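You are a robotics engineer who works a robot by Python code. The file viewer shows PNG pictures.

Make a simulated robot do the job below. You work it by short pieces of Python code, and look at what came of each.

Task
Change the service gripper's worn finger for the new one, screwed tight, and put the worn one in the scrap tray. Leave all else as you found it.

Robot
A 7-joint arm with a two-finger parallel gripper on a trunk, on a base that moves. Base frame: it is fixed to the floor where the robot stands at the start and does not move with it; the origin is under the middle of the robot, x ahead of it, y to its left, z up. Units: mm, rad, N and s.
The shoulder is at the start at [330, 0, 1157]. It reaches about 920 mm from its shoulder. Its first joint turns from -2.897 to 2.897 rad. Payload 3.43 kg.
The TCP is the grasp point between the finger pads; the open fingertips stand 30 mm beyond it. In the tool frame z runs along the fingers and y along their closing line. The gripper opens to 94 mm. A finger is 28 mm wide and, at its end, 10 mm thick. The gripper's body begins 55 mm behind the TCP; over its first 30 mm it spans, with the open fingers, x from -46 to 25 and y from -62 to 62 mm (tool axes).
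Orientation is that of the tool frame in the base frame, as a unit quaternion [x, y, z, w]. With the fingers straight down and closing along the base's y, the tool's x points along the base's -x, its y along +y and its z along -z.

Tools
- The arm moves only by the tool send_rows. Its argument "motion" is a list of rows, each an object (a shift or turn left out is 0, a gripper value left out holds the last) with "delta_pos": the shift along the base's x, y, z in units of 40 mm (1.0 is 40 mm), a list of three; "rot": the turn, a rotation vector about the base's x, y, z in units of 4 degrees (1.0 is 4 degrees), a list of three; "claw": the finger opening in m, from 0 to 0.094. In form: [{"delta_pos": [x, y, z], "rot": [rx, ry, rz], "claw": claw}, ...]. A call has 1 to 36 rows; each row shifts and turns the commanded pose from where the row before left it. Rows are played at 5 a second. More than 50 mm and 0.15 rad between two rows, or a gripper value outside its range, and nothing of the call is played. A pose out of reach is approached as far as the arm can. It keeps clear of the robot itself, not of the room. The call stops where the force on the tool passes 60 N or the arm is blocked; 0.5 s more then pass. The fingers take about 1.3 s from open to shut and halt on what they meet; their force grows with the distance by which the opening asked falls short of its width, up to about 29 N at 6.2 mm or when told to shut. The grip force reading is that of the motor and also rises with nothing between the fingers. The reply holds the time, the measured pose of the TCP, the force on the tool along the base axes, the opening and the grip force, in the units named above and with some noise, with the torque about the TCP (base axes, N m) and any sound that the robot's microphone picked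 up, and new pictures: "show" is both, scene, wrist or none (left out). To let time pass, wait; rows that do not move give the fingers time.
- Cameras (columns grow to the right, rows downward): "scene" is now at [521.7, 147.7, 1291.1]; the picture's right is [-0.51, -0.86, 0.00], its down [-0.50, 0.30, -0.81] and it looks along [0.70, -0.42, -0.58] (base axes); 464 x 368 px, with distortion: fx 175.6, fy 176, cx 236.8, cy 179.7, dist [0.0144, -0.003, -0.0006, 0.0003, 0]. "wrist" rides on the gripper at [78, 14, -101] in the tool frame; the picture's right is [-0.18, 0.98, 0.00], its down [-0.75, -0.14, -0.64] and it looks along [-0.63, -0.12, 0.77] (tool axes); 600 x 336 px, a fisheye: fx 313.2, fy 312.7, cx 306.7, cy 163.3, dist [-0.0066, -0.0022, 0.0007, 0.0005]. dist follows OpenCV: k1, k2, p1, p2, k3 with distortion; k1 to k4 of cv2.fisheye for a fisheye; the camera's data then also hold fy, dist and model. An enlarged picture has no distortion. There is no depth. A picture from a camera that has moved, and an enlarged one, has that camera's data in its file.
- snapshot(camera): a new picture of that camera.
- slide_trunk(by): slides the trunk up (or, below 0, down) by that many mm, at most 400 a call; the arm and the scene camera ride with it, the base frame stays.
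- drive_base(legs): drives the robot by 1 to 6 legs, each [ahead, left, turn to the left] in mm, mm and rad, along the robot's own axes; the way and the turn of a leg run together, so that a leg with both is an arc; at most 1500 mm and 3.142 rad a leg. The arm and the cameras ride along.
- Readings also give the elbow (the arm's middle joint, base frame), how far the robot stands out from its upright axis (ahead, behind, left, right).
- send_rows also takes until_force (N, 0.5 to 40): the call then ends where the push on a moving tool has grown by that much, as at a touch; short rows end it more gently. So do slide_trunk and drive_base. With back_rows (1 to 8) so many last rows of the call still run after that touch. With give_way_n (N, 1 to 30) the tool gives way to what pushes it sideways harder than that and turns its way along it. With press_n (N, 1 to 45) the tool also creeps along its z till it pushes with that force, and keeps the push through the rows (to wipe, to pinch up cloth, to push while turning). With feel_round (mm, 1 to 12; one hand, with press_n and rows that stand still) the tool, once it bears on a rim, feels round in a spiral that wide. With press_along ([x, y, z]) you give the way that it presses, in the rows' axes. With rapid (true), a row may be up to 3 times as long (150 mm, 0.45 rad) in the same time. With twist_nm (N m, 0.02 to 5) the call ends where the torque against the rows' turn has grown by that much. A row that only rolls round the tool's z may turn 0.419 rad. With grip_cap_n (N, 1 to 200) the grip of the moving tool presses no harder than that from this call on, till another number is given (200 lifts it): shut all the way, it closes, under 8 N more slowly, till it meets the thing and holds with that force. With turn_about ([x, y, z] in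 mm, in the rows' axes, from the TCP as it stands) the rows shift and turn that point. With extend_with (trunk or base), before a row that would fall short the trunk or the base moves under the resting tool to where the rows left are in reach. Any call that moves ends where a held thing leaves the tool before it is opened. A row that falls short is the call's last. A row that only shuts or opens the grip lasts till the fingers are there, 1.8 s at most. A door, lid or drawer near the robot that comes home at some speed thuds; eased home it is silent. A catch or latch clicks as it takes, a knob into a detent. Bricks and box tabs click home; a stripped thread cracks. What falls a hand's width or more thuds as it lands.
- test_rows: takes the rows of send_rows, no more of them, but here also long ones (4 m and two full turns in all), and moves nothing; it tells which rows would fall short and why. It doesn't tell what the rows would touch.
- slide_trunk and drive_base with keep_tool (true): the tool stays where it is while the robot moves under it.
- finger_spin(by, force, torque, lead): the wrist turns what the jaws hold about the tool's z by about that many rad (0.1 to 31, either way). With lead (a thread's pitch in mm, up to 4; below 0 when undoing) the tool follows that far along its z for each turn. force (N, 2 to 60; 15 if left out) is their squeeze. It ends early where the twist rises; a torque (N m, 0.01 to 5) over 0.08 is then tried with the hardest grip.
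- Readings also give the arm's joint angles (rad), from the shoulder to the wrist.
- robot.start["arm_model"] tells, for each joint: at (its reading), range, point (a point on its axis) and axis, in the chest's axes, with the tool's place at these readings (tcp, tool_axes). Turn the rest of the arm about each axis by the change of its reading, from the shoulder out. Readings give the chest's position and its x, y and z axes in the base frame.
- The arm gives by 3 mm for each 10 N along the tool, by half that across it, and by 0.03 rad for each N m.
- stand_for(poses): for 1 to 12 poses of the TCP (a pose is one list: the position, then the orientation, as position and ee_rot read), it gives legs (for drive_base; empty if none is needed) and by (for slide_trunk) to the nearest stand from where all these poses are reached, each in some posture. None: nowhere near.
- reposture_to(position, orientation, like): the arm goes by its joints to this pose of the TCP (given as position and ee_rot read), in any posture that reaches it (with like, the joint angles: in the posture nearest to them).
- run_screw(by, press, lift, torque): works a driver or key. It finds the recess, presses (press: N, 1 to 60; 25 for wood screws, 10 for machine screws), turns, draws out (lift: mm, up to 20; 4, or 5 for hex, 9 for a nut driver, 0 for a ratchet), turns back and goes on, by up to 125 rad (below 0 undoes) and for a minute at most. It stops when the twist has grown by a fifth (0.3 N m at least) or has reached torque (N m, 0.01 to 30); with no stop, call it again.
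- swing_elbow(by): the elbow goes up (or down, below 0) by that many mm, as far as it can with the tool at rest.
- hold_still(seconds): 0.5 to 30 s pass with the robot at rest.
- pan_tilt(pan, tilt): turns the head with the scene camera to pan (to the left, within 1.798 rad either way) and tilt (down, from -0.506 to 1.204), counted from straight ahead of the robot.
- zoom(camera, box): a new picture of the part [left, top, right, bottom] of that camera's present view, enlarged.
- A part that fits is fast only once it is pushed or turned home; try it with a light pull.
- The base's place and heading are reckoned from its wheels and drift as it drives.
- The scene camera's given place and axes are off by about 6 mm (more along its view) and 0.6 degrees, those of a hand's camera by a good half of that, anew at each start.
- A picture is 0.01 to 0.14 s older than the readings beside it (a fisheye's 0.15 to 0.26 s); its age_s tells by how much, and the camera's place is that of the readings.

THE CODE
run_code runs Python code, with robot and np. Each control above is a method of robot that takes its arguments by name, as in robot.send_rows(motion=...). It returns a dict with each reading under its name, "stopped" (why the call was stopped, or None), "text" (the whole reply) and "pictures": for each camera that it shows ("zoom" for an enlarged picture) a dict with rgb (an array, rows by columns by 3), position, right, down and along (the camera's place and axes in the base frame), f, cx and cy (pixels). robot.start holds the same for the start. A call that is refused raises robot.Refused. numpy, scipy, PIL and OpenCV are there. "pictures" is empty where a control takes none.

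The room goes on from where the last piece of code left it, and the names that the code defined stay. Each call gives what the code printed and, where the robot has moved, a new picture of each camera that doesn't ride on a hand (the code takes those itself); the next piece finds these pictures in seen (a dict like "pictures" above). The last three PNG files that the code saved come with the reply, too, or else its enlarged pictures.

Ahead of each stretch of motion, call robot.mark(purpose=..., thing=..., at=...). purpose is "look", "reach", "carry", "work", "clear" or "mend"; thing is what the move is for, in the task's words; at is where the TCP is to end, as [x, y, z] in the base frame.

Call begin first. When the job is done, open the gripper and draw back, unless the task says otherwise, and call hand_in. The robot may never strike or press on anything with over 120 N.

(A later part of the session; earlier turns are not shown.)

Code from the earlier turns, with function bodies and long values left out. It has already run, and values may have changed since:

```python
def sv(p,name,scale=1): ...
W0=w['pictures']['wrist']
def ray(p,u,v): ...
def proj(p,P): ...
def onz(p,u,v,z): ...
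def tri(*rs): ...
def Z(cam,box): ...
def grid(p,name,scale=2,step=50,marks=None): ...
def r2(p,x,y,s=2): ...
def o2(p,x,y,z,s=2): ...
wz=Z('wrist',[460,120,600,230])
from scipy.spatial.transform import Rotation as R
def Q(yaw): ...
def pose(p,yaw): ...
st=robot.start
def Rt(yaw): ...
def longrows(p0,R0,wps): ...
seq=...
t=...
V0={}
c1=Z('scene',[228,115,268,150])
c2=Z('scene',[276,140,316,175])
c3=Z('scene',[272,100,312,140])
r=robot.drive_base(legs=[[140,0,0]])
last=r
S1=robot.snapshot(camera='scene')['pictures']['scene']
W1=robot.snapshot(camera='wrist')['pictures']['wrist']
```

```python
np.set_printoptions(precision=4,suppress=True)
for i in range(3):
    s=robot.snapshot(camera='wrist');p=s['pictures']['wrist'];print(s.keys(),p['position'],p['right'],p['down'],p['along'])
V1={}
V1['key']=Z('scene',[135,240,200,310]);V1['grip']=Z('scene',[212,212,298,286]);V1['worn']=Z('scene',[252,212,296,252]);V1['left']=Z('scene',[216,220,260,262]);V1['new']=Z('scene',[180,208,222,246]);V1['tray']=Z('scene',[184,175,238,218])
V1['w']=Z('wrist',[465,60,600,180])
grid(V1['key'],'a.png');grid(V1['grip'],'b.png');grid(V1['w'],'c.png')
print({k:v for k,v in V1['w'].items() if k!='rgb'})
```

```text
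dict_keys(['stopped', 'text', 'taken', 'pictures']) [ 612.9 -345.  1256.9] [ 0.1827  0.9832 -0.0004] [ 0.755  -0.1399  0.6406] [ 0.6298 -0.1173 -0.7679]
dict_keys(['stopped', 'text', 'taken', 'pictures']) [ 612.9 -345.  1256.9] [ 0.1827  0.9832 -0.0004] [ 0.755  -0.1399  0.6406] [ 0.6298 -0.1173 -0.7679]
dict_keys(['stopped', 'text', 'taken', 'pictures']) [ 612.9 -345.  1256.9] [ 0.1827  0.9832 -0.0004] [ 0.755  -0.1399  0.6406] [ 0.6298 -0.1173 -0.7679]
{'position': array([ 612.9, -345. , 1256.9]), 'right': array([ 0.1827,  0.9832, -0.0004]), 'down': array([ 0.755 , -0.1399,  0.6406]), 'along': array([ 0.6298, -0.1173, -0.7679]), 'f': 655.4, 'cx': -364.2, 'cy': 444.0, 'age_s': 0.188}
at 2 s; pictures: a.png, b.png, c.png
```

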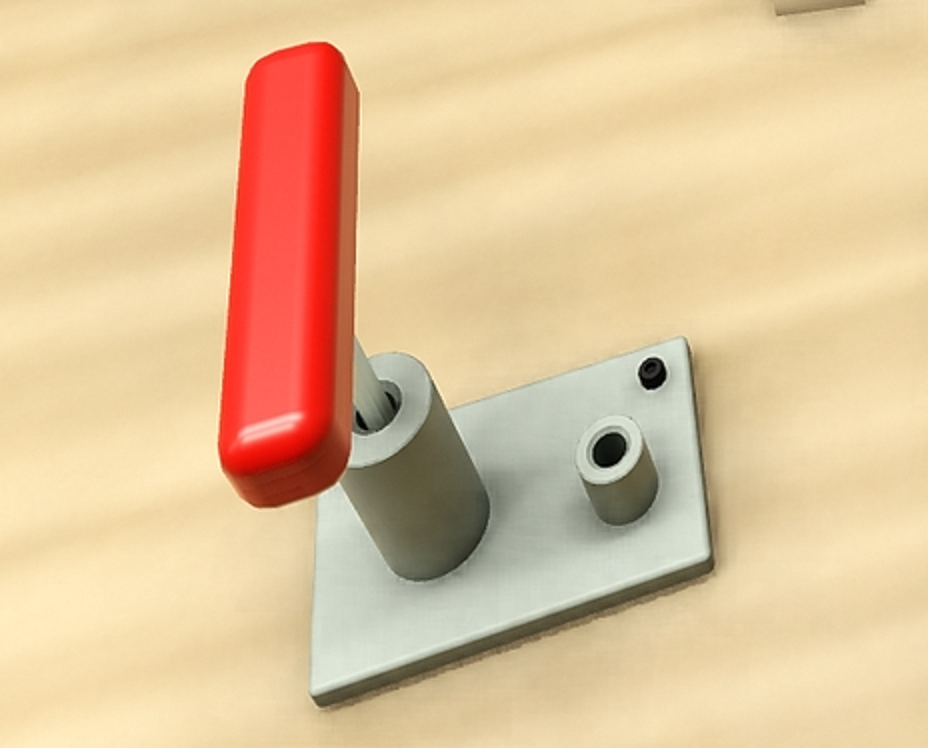

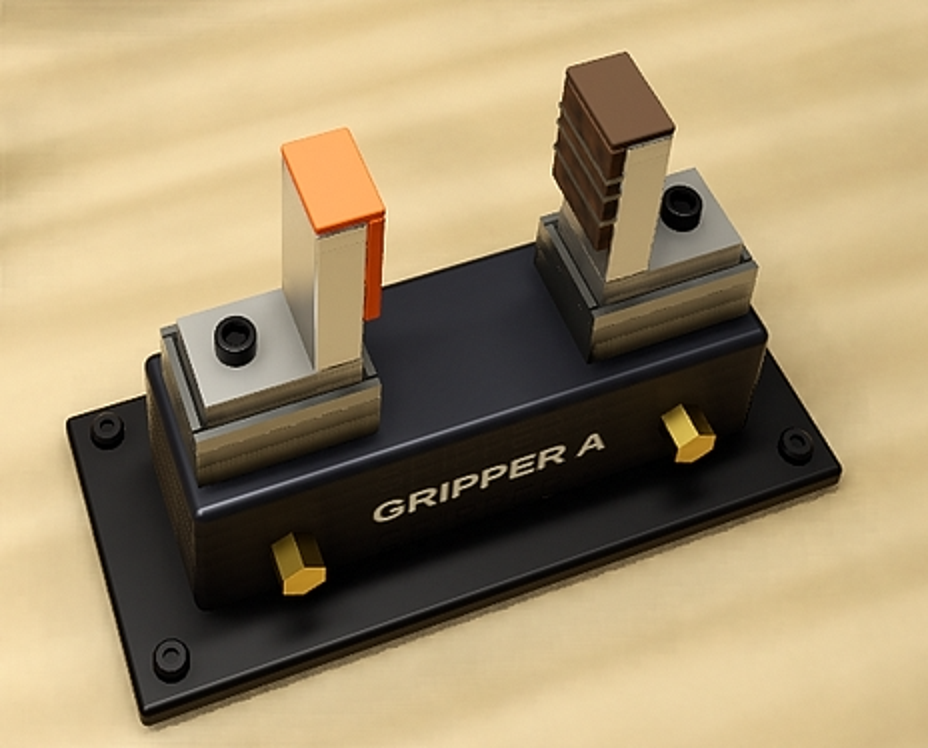

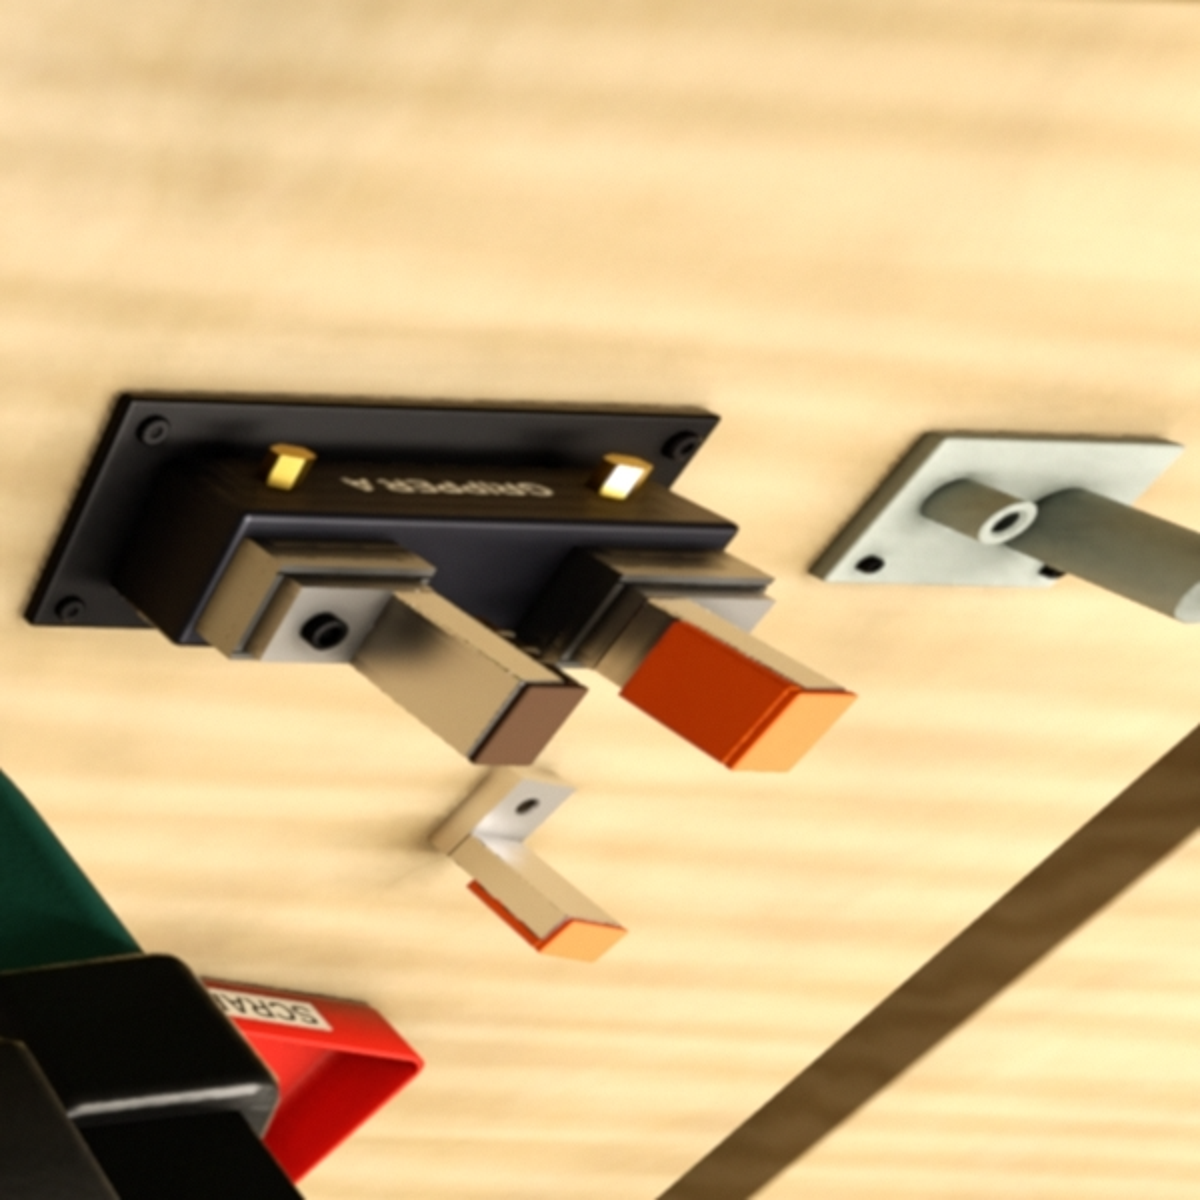

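```python
np.set_printoptions(precision=2,suppress=True)
LOG=[]
def camT(p):
    M=np.stack([p['right'],p['down'],p['along']],1);return np.array(p['position'],float),R.from_matrix(M)
def logpair(r,p):
    cp,cr=camT(p);Rr=R.from_quat(r['ee_rot'])
    LOG.append((Rr.inv().apply(cp-np.array(r['position'])),Rr.inv()*cr))
logpair(robot.start,W0);logpair(last,W1)
for a,b in LOG: print(a,b.as_matrix().T.round(4).tolist())
def mount():
    return np.mean([a for a,b in LOG],0),R.concatenate([b for a,b in LOG]).mean()
def tcp_of(p):
    cp,cr=camT(p);mp,mr=mount();Rr=cr*mr.inv();return cp-Rr.apply(mp),Rr
def here():
    return tcp_of(robot.snapshot(camera='wrist')['pictures']['wrist'])
def ypr(Rr): return (Rr*R.from_quat([0,1,0,0]).inv()).as_euler('zyx',degrees=True)
def plan(wps,claw=None,step=40,rstep=7.5,blend=25,start=None,ease=True):
    p,r=start if start else here()
    P=[p];Rs=[r]
    for q,y in wps:
        P.append(np.array(q,float));Rs.append(y if isinstance(y,R) else (Rs[-1] if y is None else Rt(y)))
    # dense polyline with rounded corners
    pts=[];rts=[]
    def at(i,t):
        return P[i]+(P[i+1]-P[i])*t, R.from_rotvec((Rs[i+1]*Rs[i].inv()).as_rotvec()*t)*Rs[i]
    def mix(a,b,t): return a[0]+(b[0]-a[0])*t, R.from_rotvec((b[1]*a[1].inv()).as_rotvec()*t)*a[1]
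    n=len(P)-1;L=[max(np.linalg.norm(P[i+1]-P[i]),1e-6) for i in range(n)]
    D=[]
    for i in range(n):
        t0=min(.5,blend/L[i]) if i>0 else 0;t1=1-min(.5,blend/L[i]) if i<n-1 else 1
        for t in np.linspace(t0,t1,30): D.append(at(i,t))
        if i<n-1:
            a=at(i,t1);b=at(i,1);c=at(i+1,min(.5,blend/L[i+1]))
            for t in np.linspace(0,1,20)[1:-1]: D.append(mix(mix(a,b,t),mix(b,c,t),t))
    s=[0]
    for a,b in zip(D[:-1],D[1:]): s.append(s[-1]+1e-9+max(np.linalg.norm(b[0]-a[0])/step,np.degrees((b[1]*a[1].inv()).magnitude())/rstep))
    s=np.array(s);T=s[-1]
    N=1
    while True:
        v=np.array([min(1,(k+1)/3,(N-k)/3) if ease else 1 for k in range(N)],float)
        if v.sum()>=T: break
        N+=1
    ss=np.cumsum(v)/v.sum()*T
    rows=[];prev=D[0]
    for k,x in enumerate(ss):
        j=min(max(np.searchsorted(s,x),1),len(s)-1);cur=mix(D[j-1],D[j],min(1,(x-s[j-1])/(s[j]-s[j-1])))
        rows.append({'delta_pos':[float(a) for a in (cur[0]-prev[0])/40],'rot':[float(a) for a in np.degrees((cur[1]*prev[1].inv()).as_rotvec())/4]});prev=cur
    if claw is not None: rows[0]['claw']=claw/1000
    return rows
def rep(r,log=True):
    global last
    last=r
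    p=robot.snapshot(camera='wrist')['pictures']['wrist']
    if log: logpair(r,p)
    q,rr=tcp_of(p)
    skip=('ee_rot','elbow','robot x','stands out','chest axes','head pan','trunk travel')
    print(' | '.join(l for l in r['text'].split('\n') if not l.startswith(skip)));print('  stopped:',r['stopped'],' tcp',q,'ypr',ypr(rr))
    return p
def go(wps,claw=None,step=40,rstep=7.5,blend=25,ease=True,**kw):
    rows=plan(wps,claw,step,rstep,blend,ease=ease)
    t=robot.test_rows(motion=rows)
    if 'every row' not in t['text']: print('NOT MOVED',t['text']);return None
    return rep(robot.send_rows(motion=rows,**kw))
robot.mark(purpose='reach',thing='hex key',at=[901,199,965])
W2=go([((815,-90,1075),-8)],claw=56)
sv(W2,'a.png',2)
```

```text
[  77.7    14.6  -101.24] [[-0.1844, 0.9828, -0.0002], [-0.7529, -0.1414, -0.6427], [-0.6317, -0.1184, 0.7661]]
[  78.07   16.06 -100.14] [[-0.1846, 0.9828, 0.0001], [-0.7534, -0.1415, -0.6421], [-0.6311, -0.1186, 0.7666]]
clock: 4.1 | position: [816.2, -89.4, 1074.6] | ft_force: [0.9, -0.4, 0.7] | ft_torque: [-0.02, -0.01, 0.03] | width: 56.0 | gripper_force: 0.1 | joint angles: [1.379, 1.873, -1.271, 2.433, 1.991, -1.529, 1.236] | joints allow a turn about the tool's z of: [1.222, -4.363] | chest position: [474.6, 0.3, 1157.2]
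  stopped: None  tcp [ 815.87  -89.83 1074.25] ypr [-8.23  0.07 -0.02]
at 4 s; pictures: scene, a.png
```

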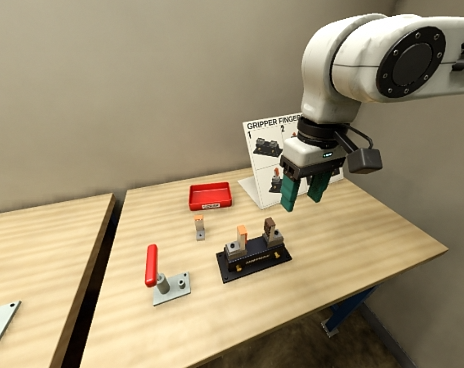

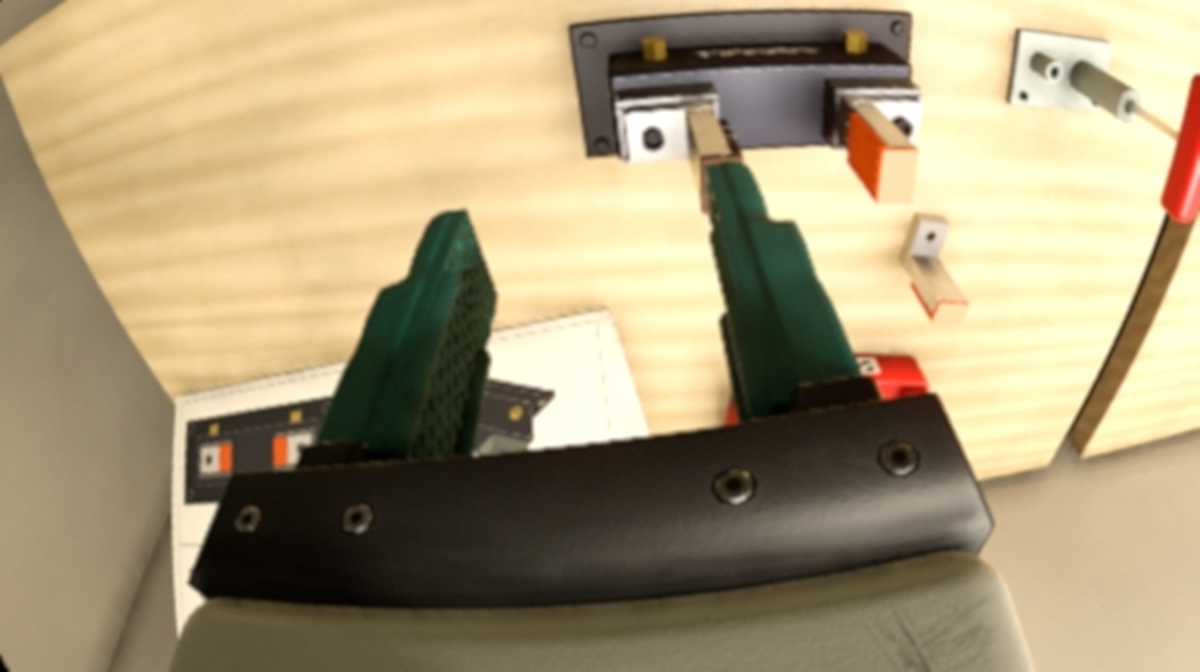

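```python
V2={}
V2['g']=Z('wrist',[280,0,470,110]);V2['s']=Z('wrist',[495,5,600,115]);V2['n']=Z('wrist',[435,100,500,165]);V2['w']=Z('wrist',[300,35,375,110])
V2['sf']=Z('scene',[272,155,338,218])
grid(V2['g'],'a.png');grid(V2['s'],'b.png');grid(V2['sf'],'c.png')
```

```text
at 4 s; pictures: a.png, b.png, c.png
```

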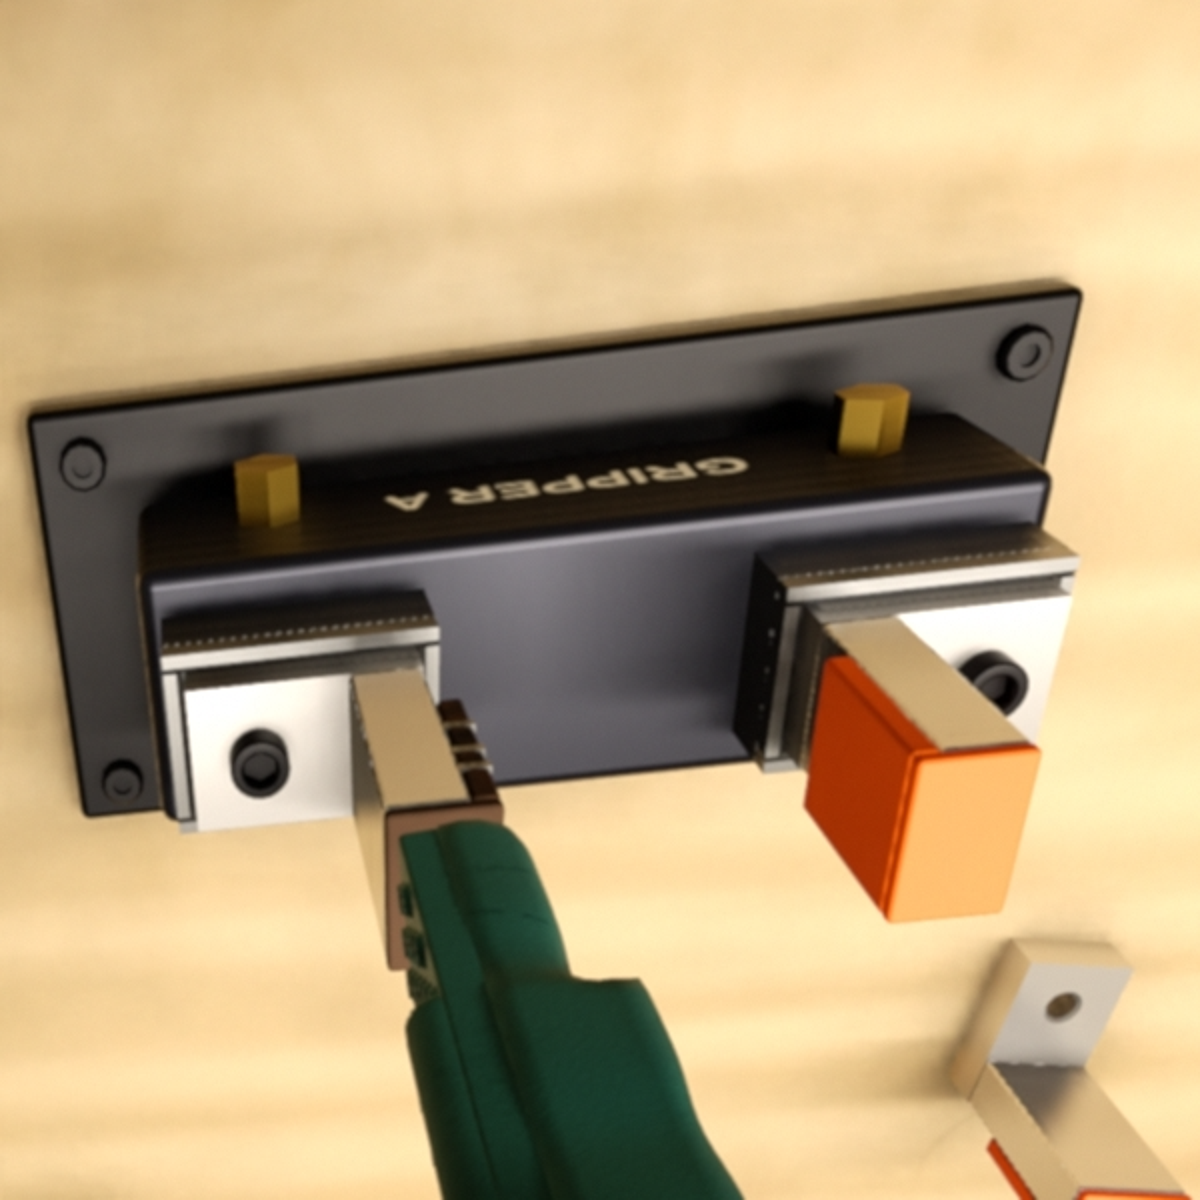

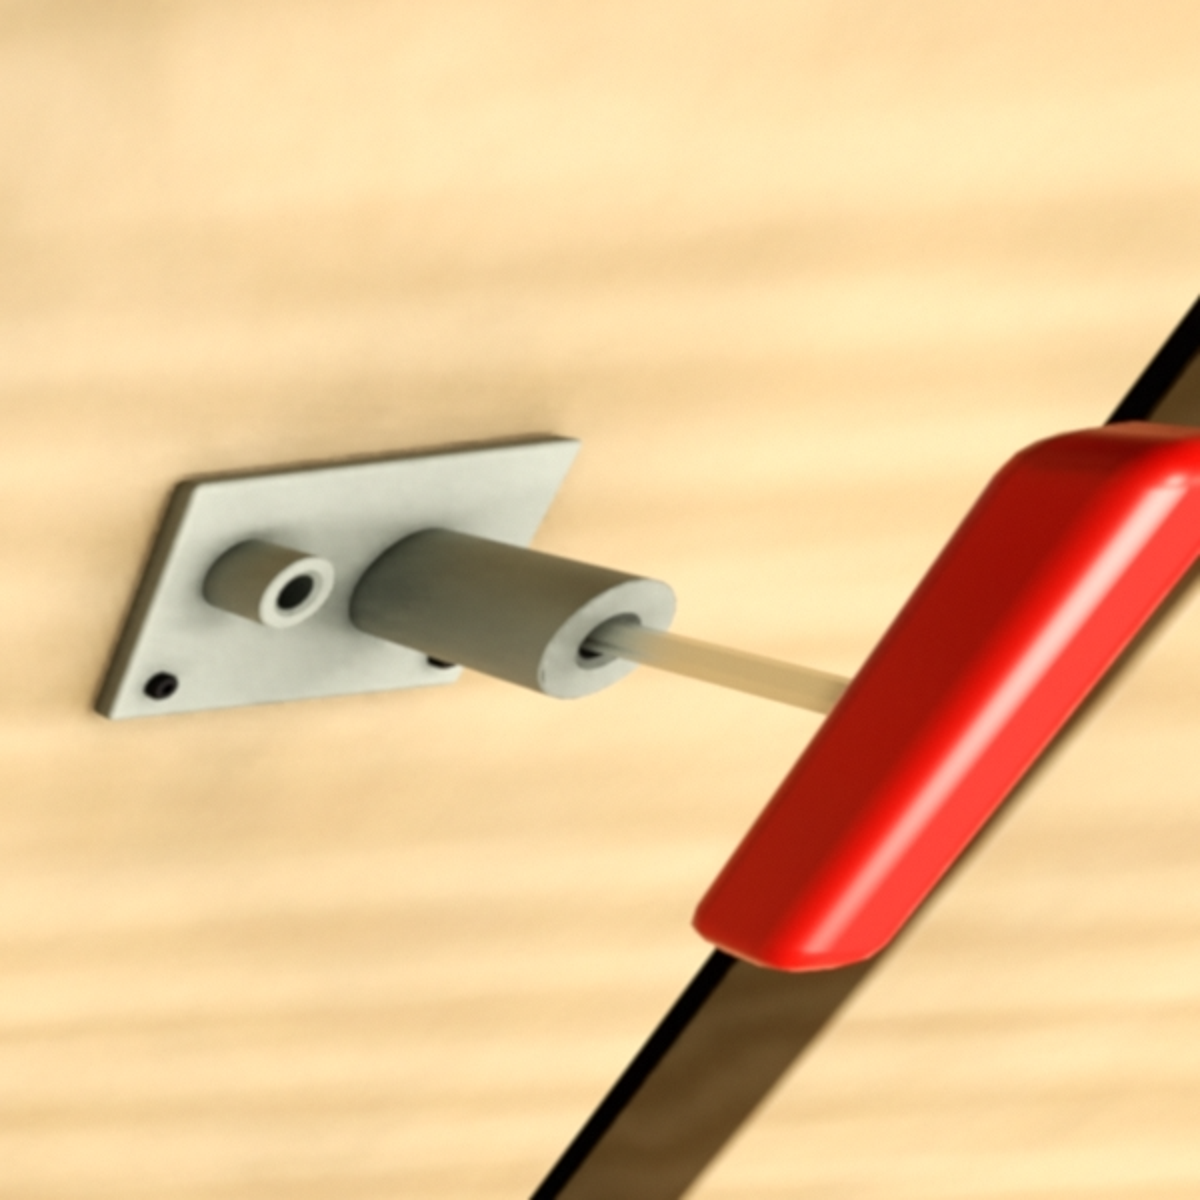

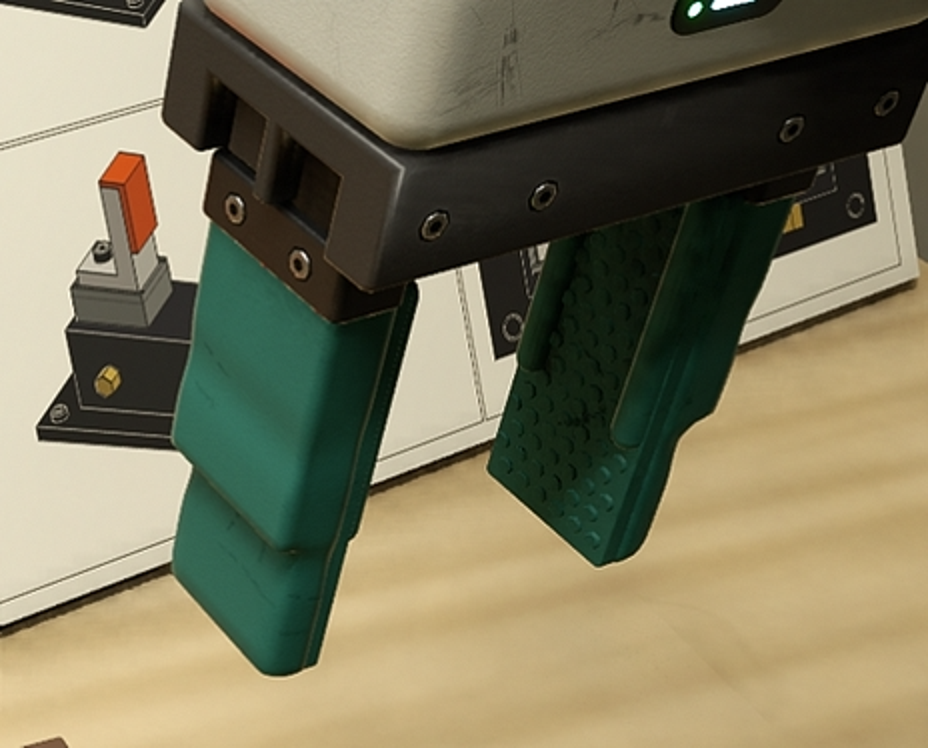

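```python
V2['f']=Z('wrist',[180,60,410,220])
grid(V2['n'],'a.png');grid(V2['w'],'b.png');grid(V2['f'],'c.png')
```

```text
at 4 s; pictures: a.png, b.png, c.png
```

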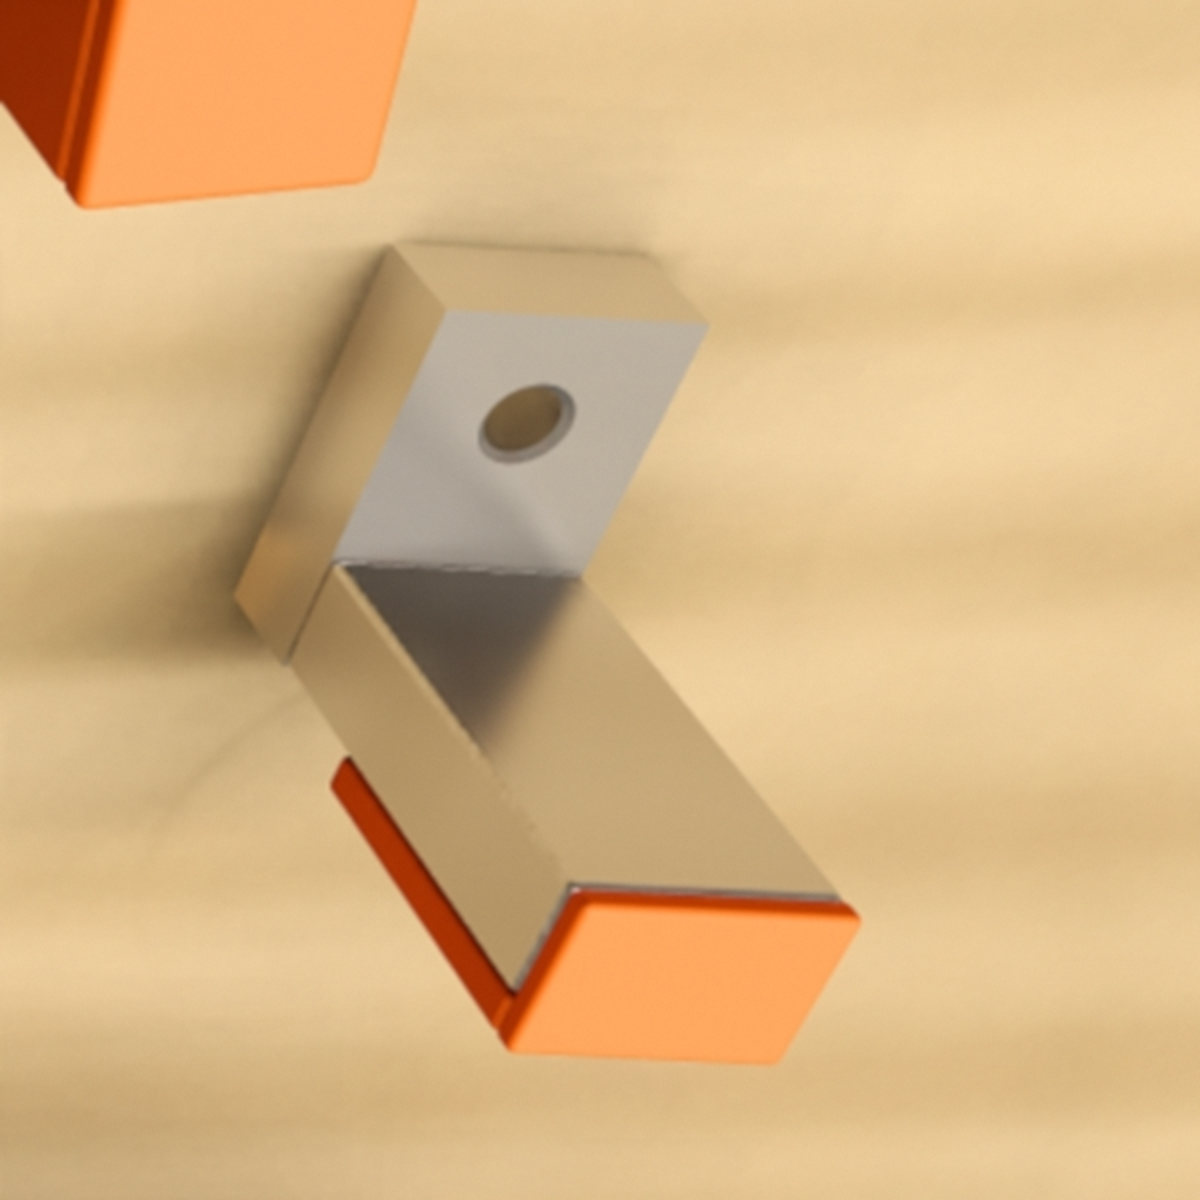

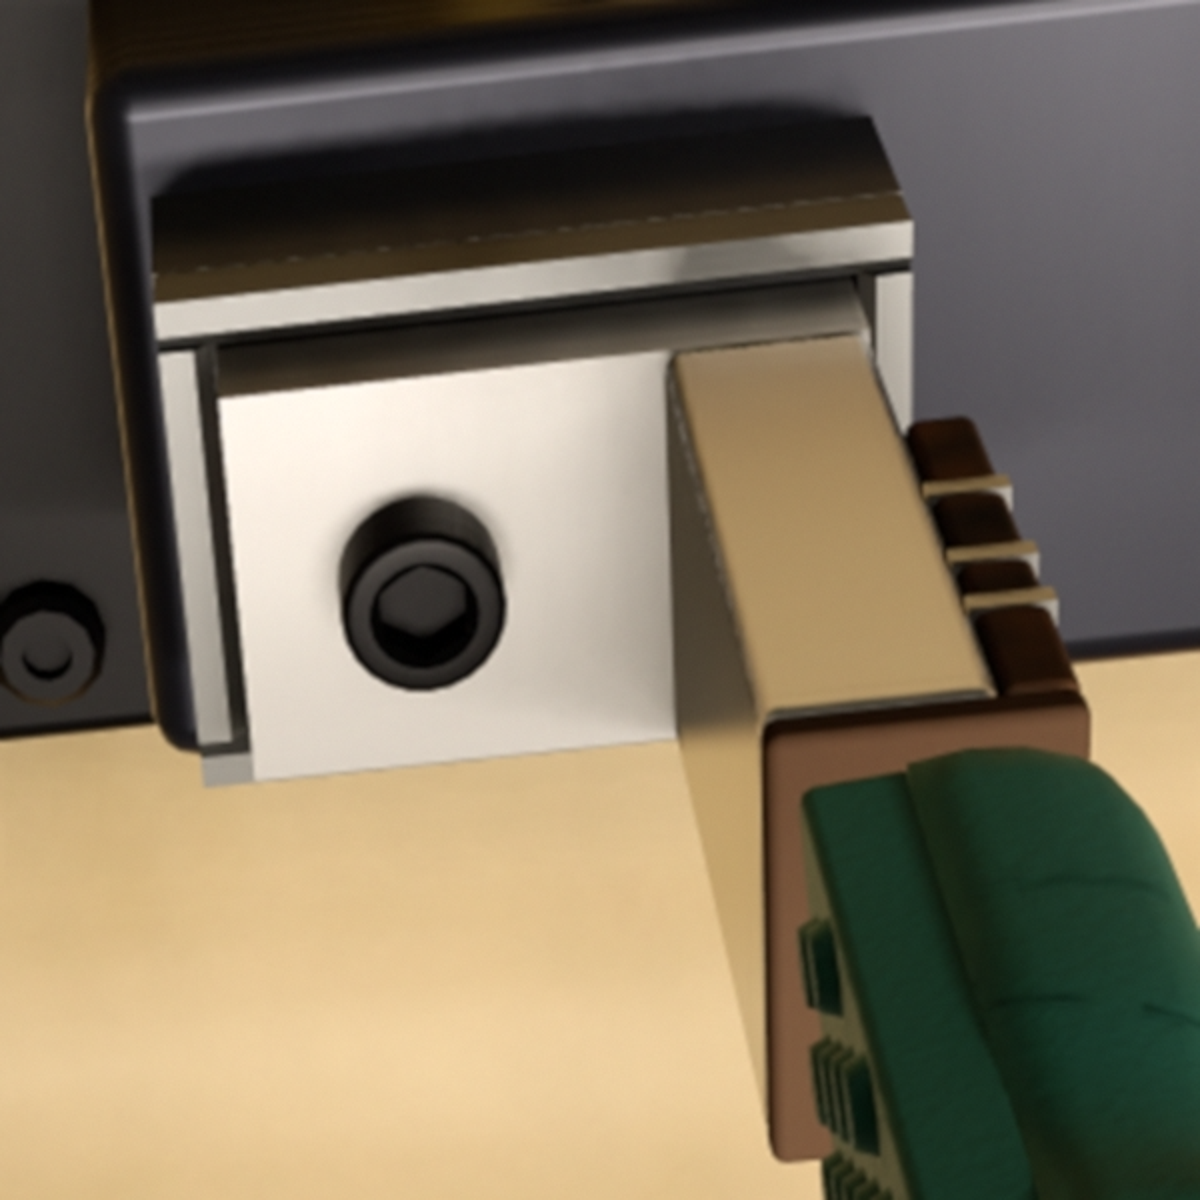

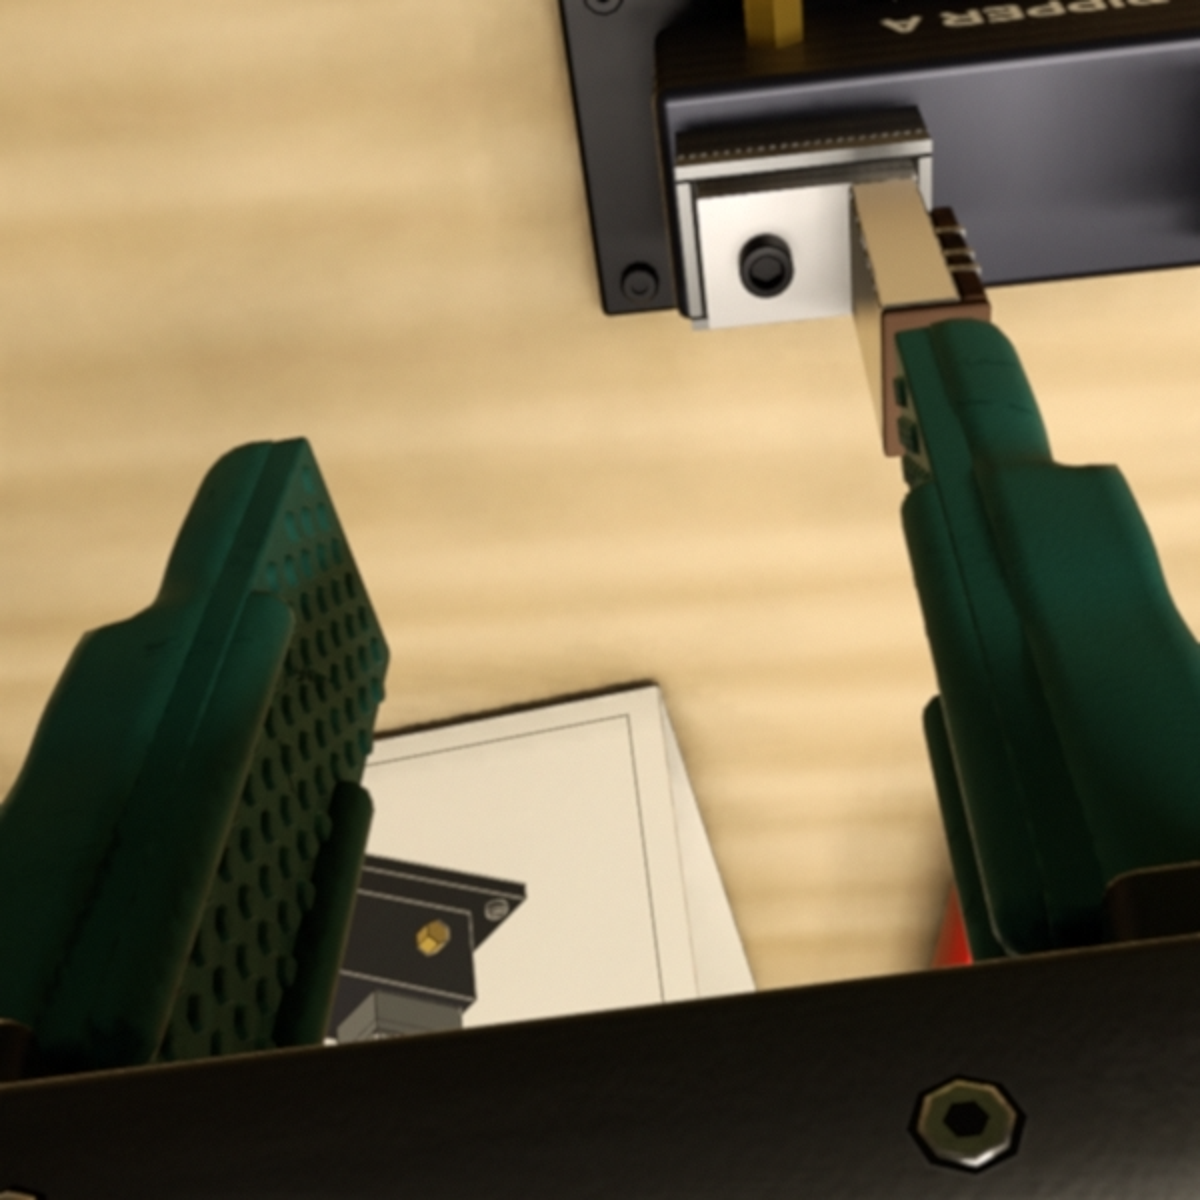

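```python
print(tri(r2(wz,1010,560),r2(V2['s'],607,639)),tri(r2(V1['key'],375,408),r2(V2['s'],607,639)))
print('handle',tri(r2(V1['key'],300,60),r2(V2['s'],850,960)))
W3=go([((893,198,1035),-12)])
sv(W3,'a.png',2)
```

```text
(array([902.56, 203.54, 890.51]), [1.56, 1.56]) (array([904.39, 196.9 , 899.1 ]), [5.18, 5.18])
handle (array([935.32, 187.91, 970.76]), [3.69, 3.69])
clock: 6.8 | position: [892.4, 198.0, 1036.9] | ft_force: [-0.2, -0.3, 0.5] | ft_torque: [-0.05, 0.0, -0.03] | width: 56.0 | gripper_force: 0.0 | joint angles: [0.496, 1.866, -1.517, 2.114, 1.845, -1.466, 1.817] | joints allow a turn about the tool's z of: [1.222, -4.887] | chest position: [473.8, 0.7, 1156.4]
  stopped: None  tcp [ 893.22  196.62 1037.35] ypr [-11.62  -0.33  -0.07]
at 7 s; pictures: scene, a.png
```

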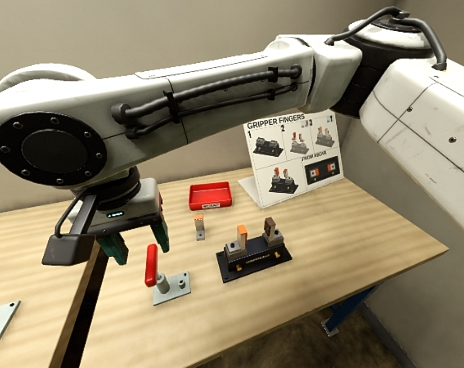

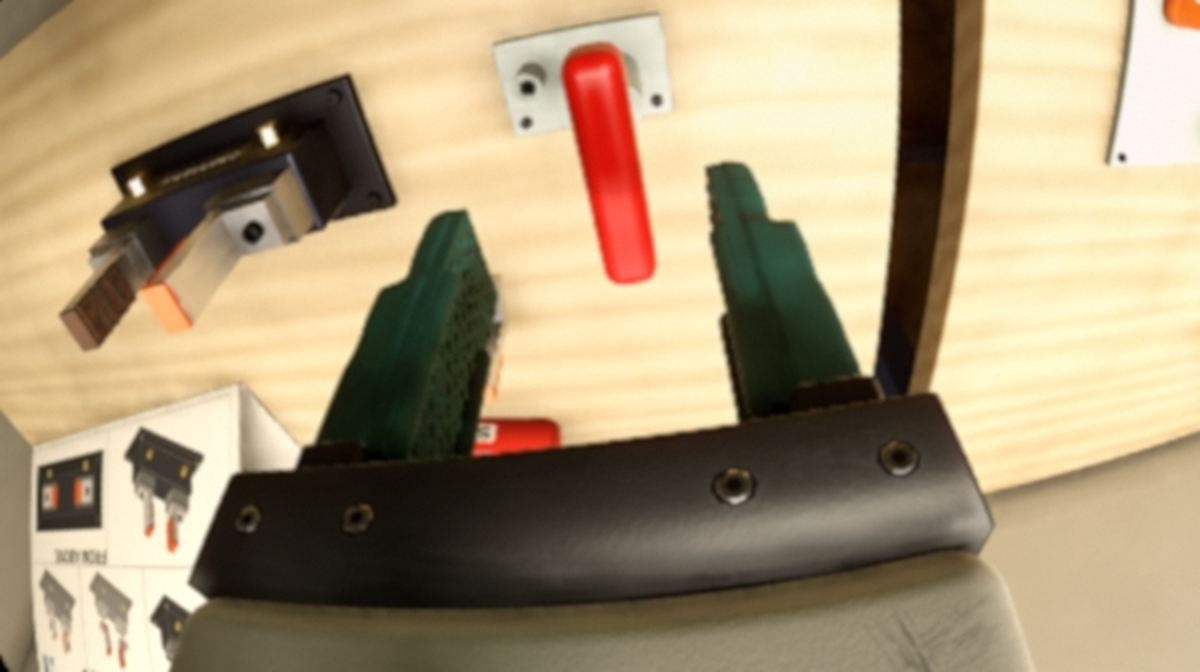

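```python
V3={}
V3['k']=Z('wrist',[235,0,350,148]);V3['g']=Z('wrist',[25,30,205,180]);V3['sf']=Z('scene',[92,205,182,295])
grid(V3['k'],'a.png');grid(V3['g'],'b.png');grid(V3['sf'],'c.png')
print(W3['position'],V3['k']['position'],W2['position'],V2['g']['position'],V2['sf']['position'],V3['sf']['position'],S1['position'])
for a,b in LOG: print(a)
```

```text
[ 819.6  226.8 1137.6] [ 819.6  226.8 1137.6] [ 741.   -63.7 1174.9] [ 741.   -63.7 1174.9] [ 665.3  148.8 1291.5] [ 665.4  149.  1290.1] [ 665.5  148.7 1291.1]
[  77.7    14.6  -101.24]
[  78.07   16.06 -100.14]
[  78.11   14.63 -100.3 ]
[  76.5    13.64 -101.15]
at 7 s; pictures: a.png, b.png, c.png
```

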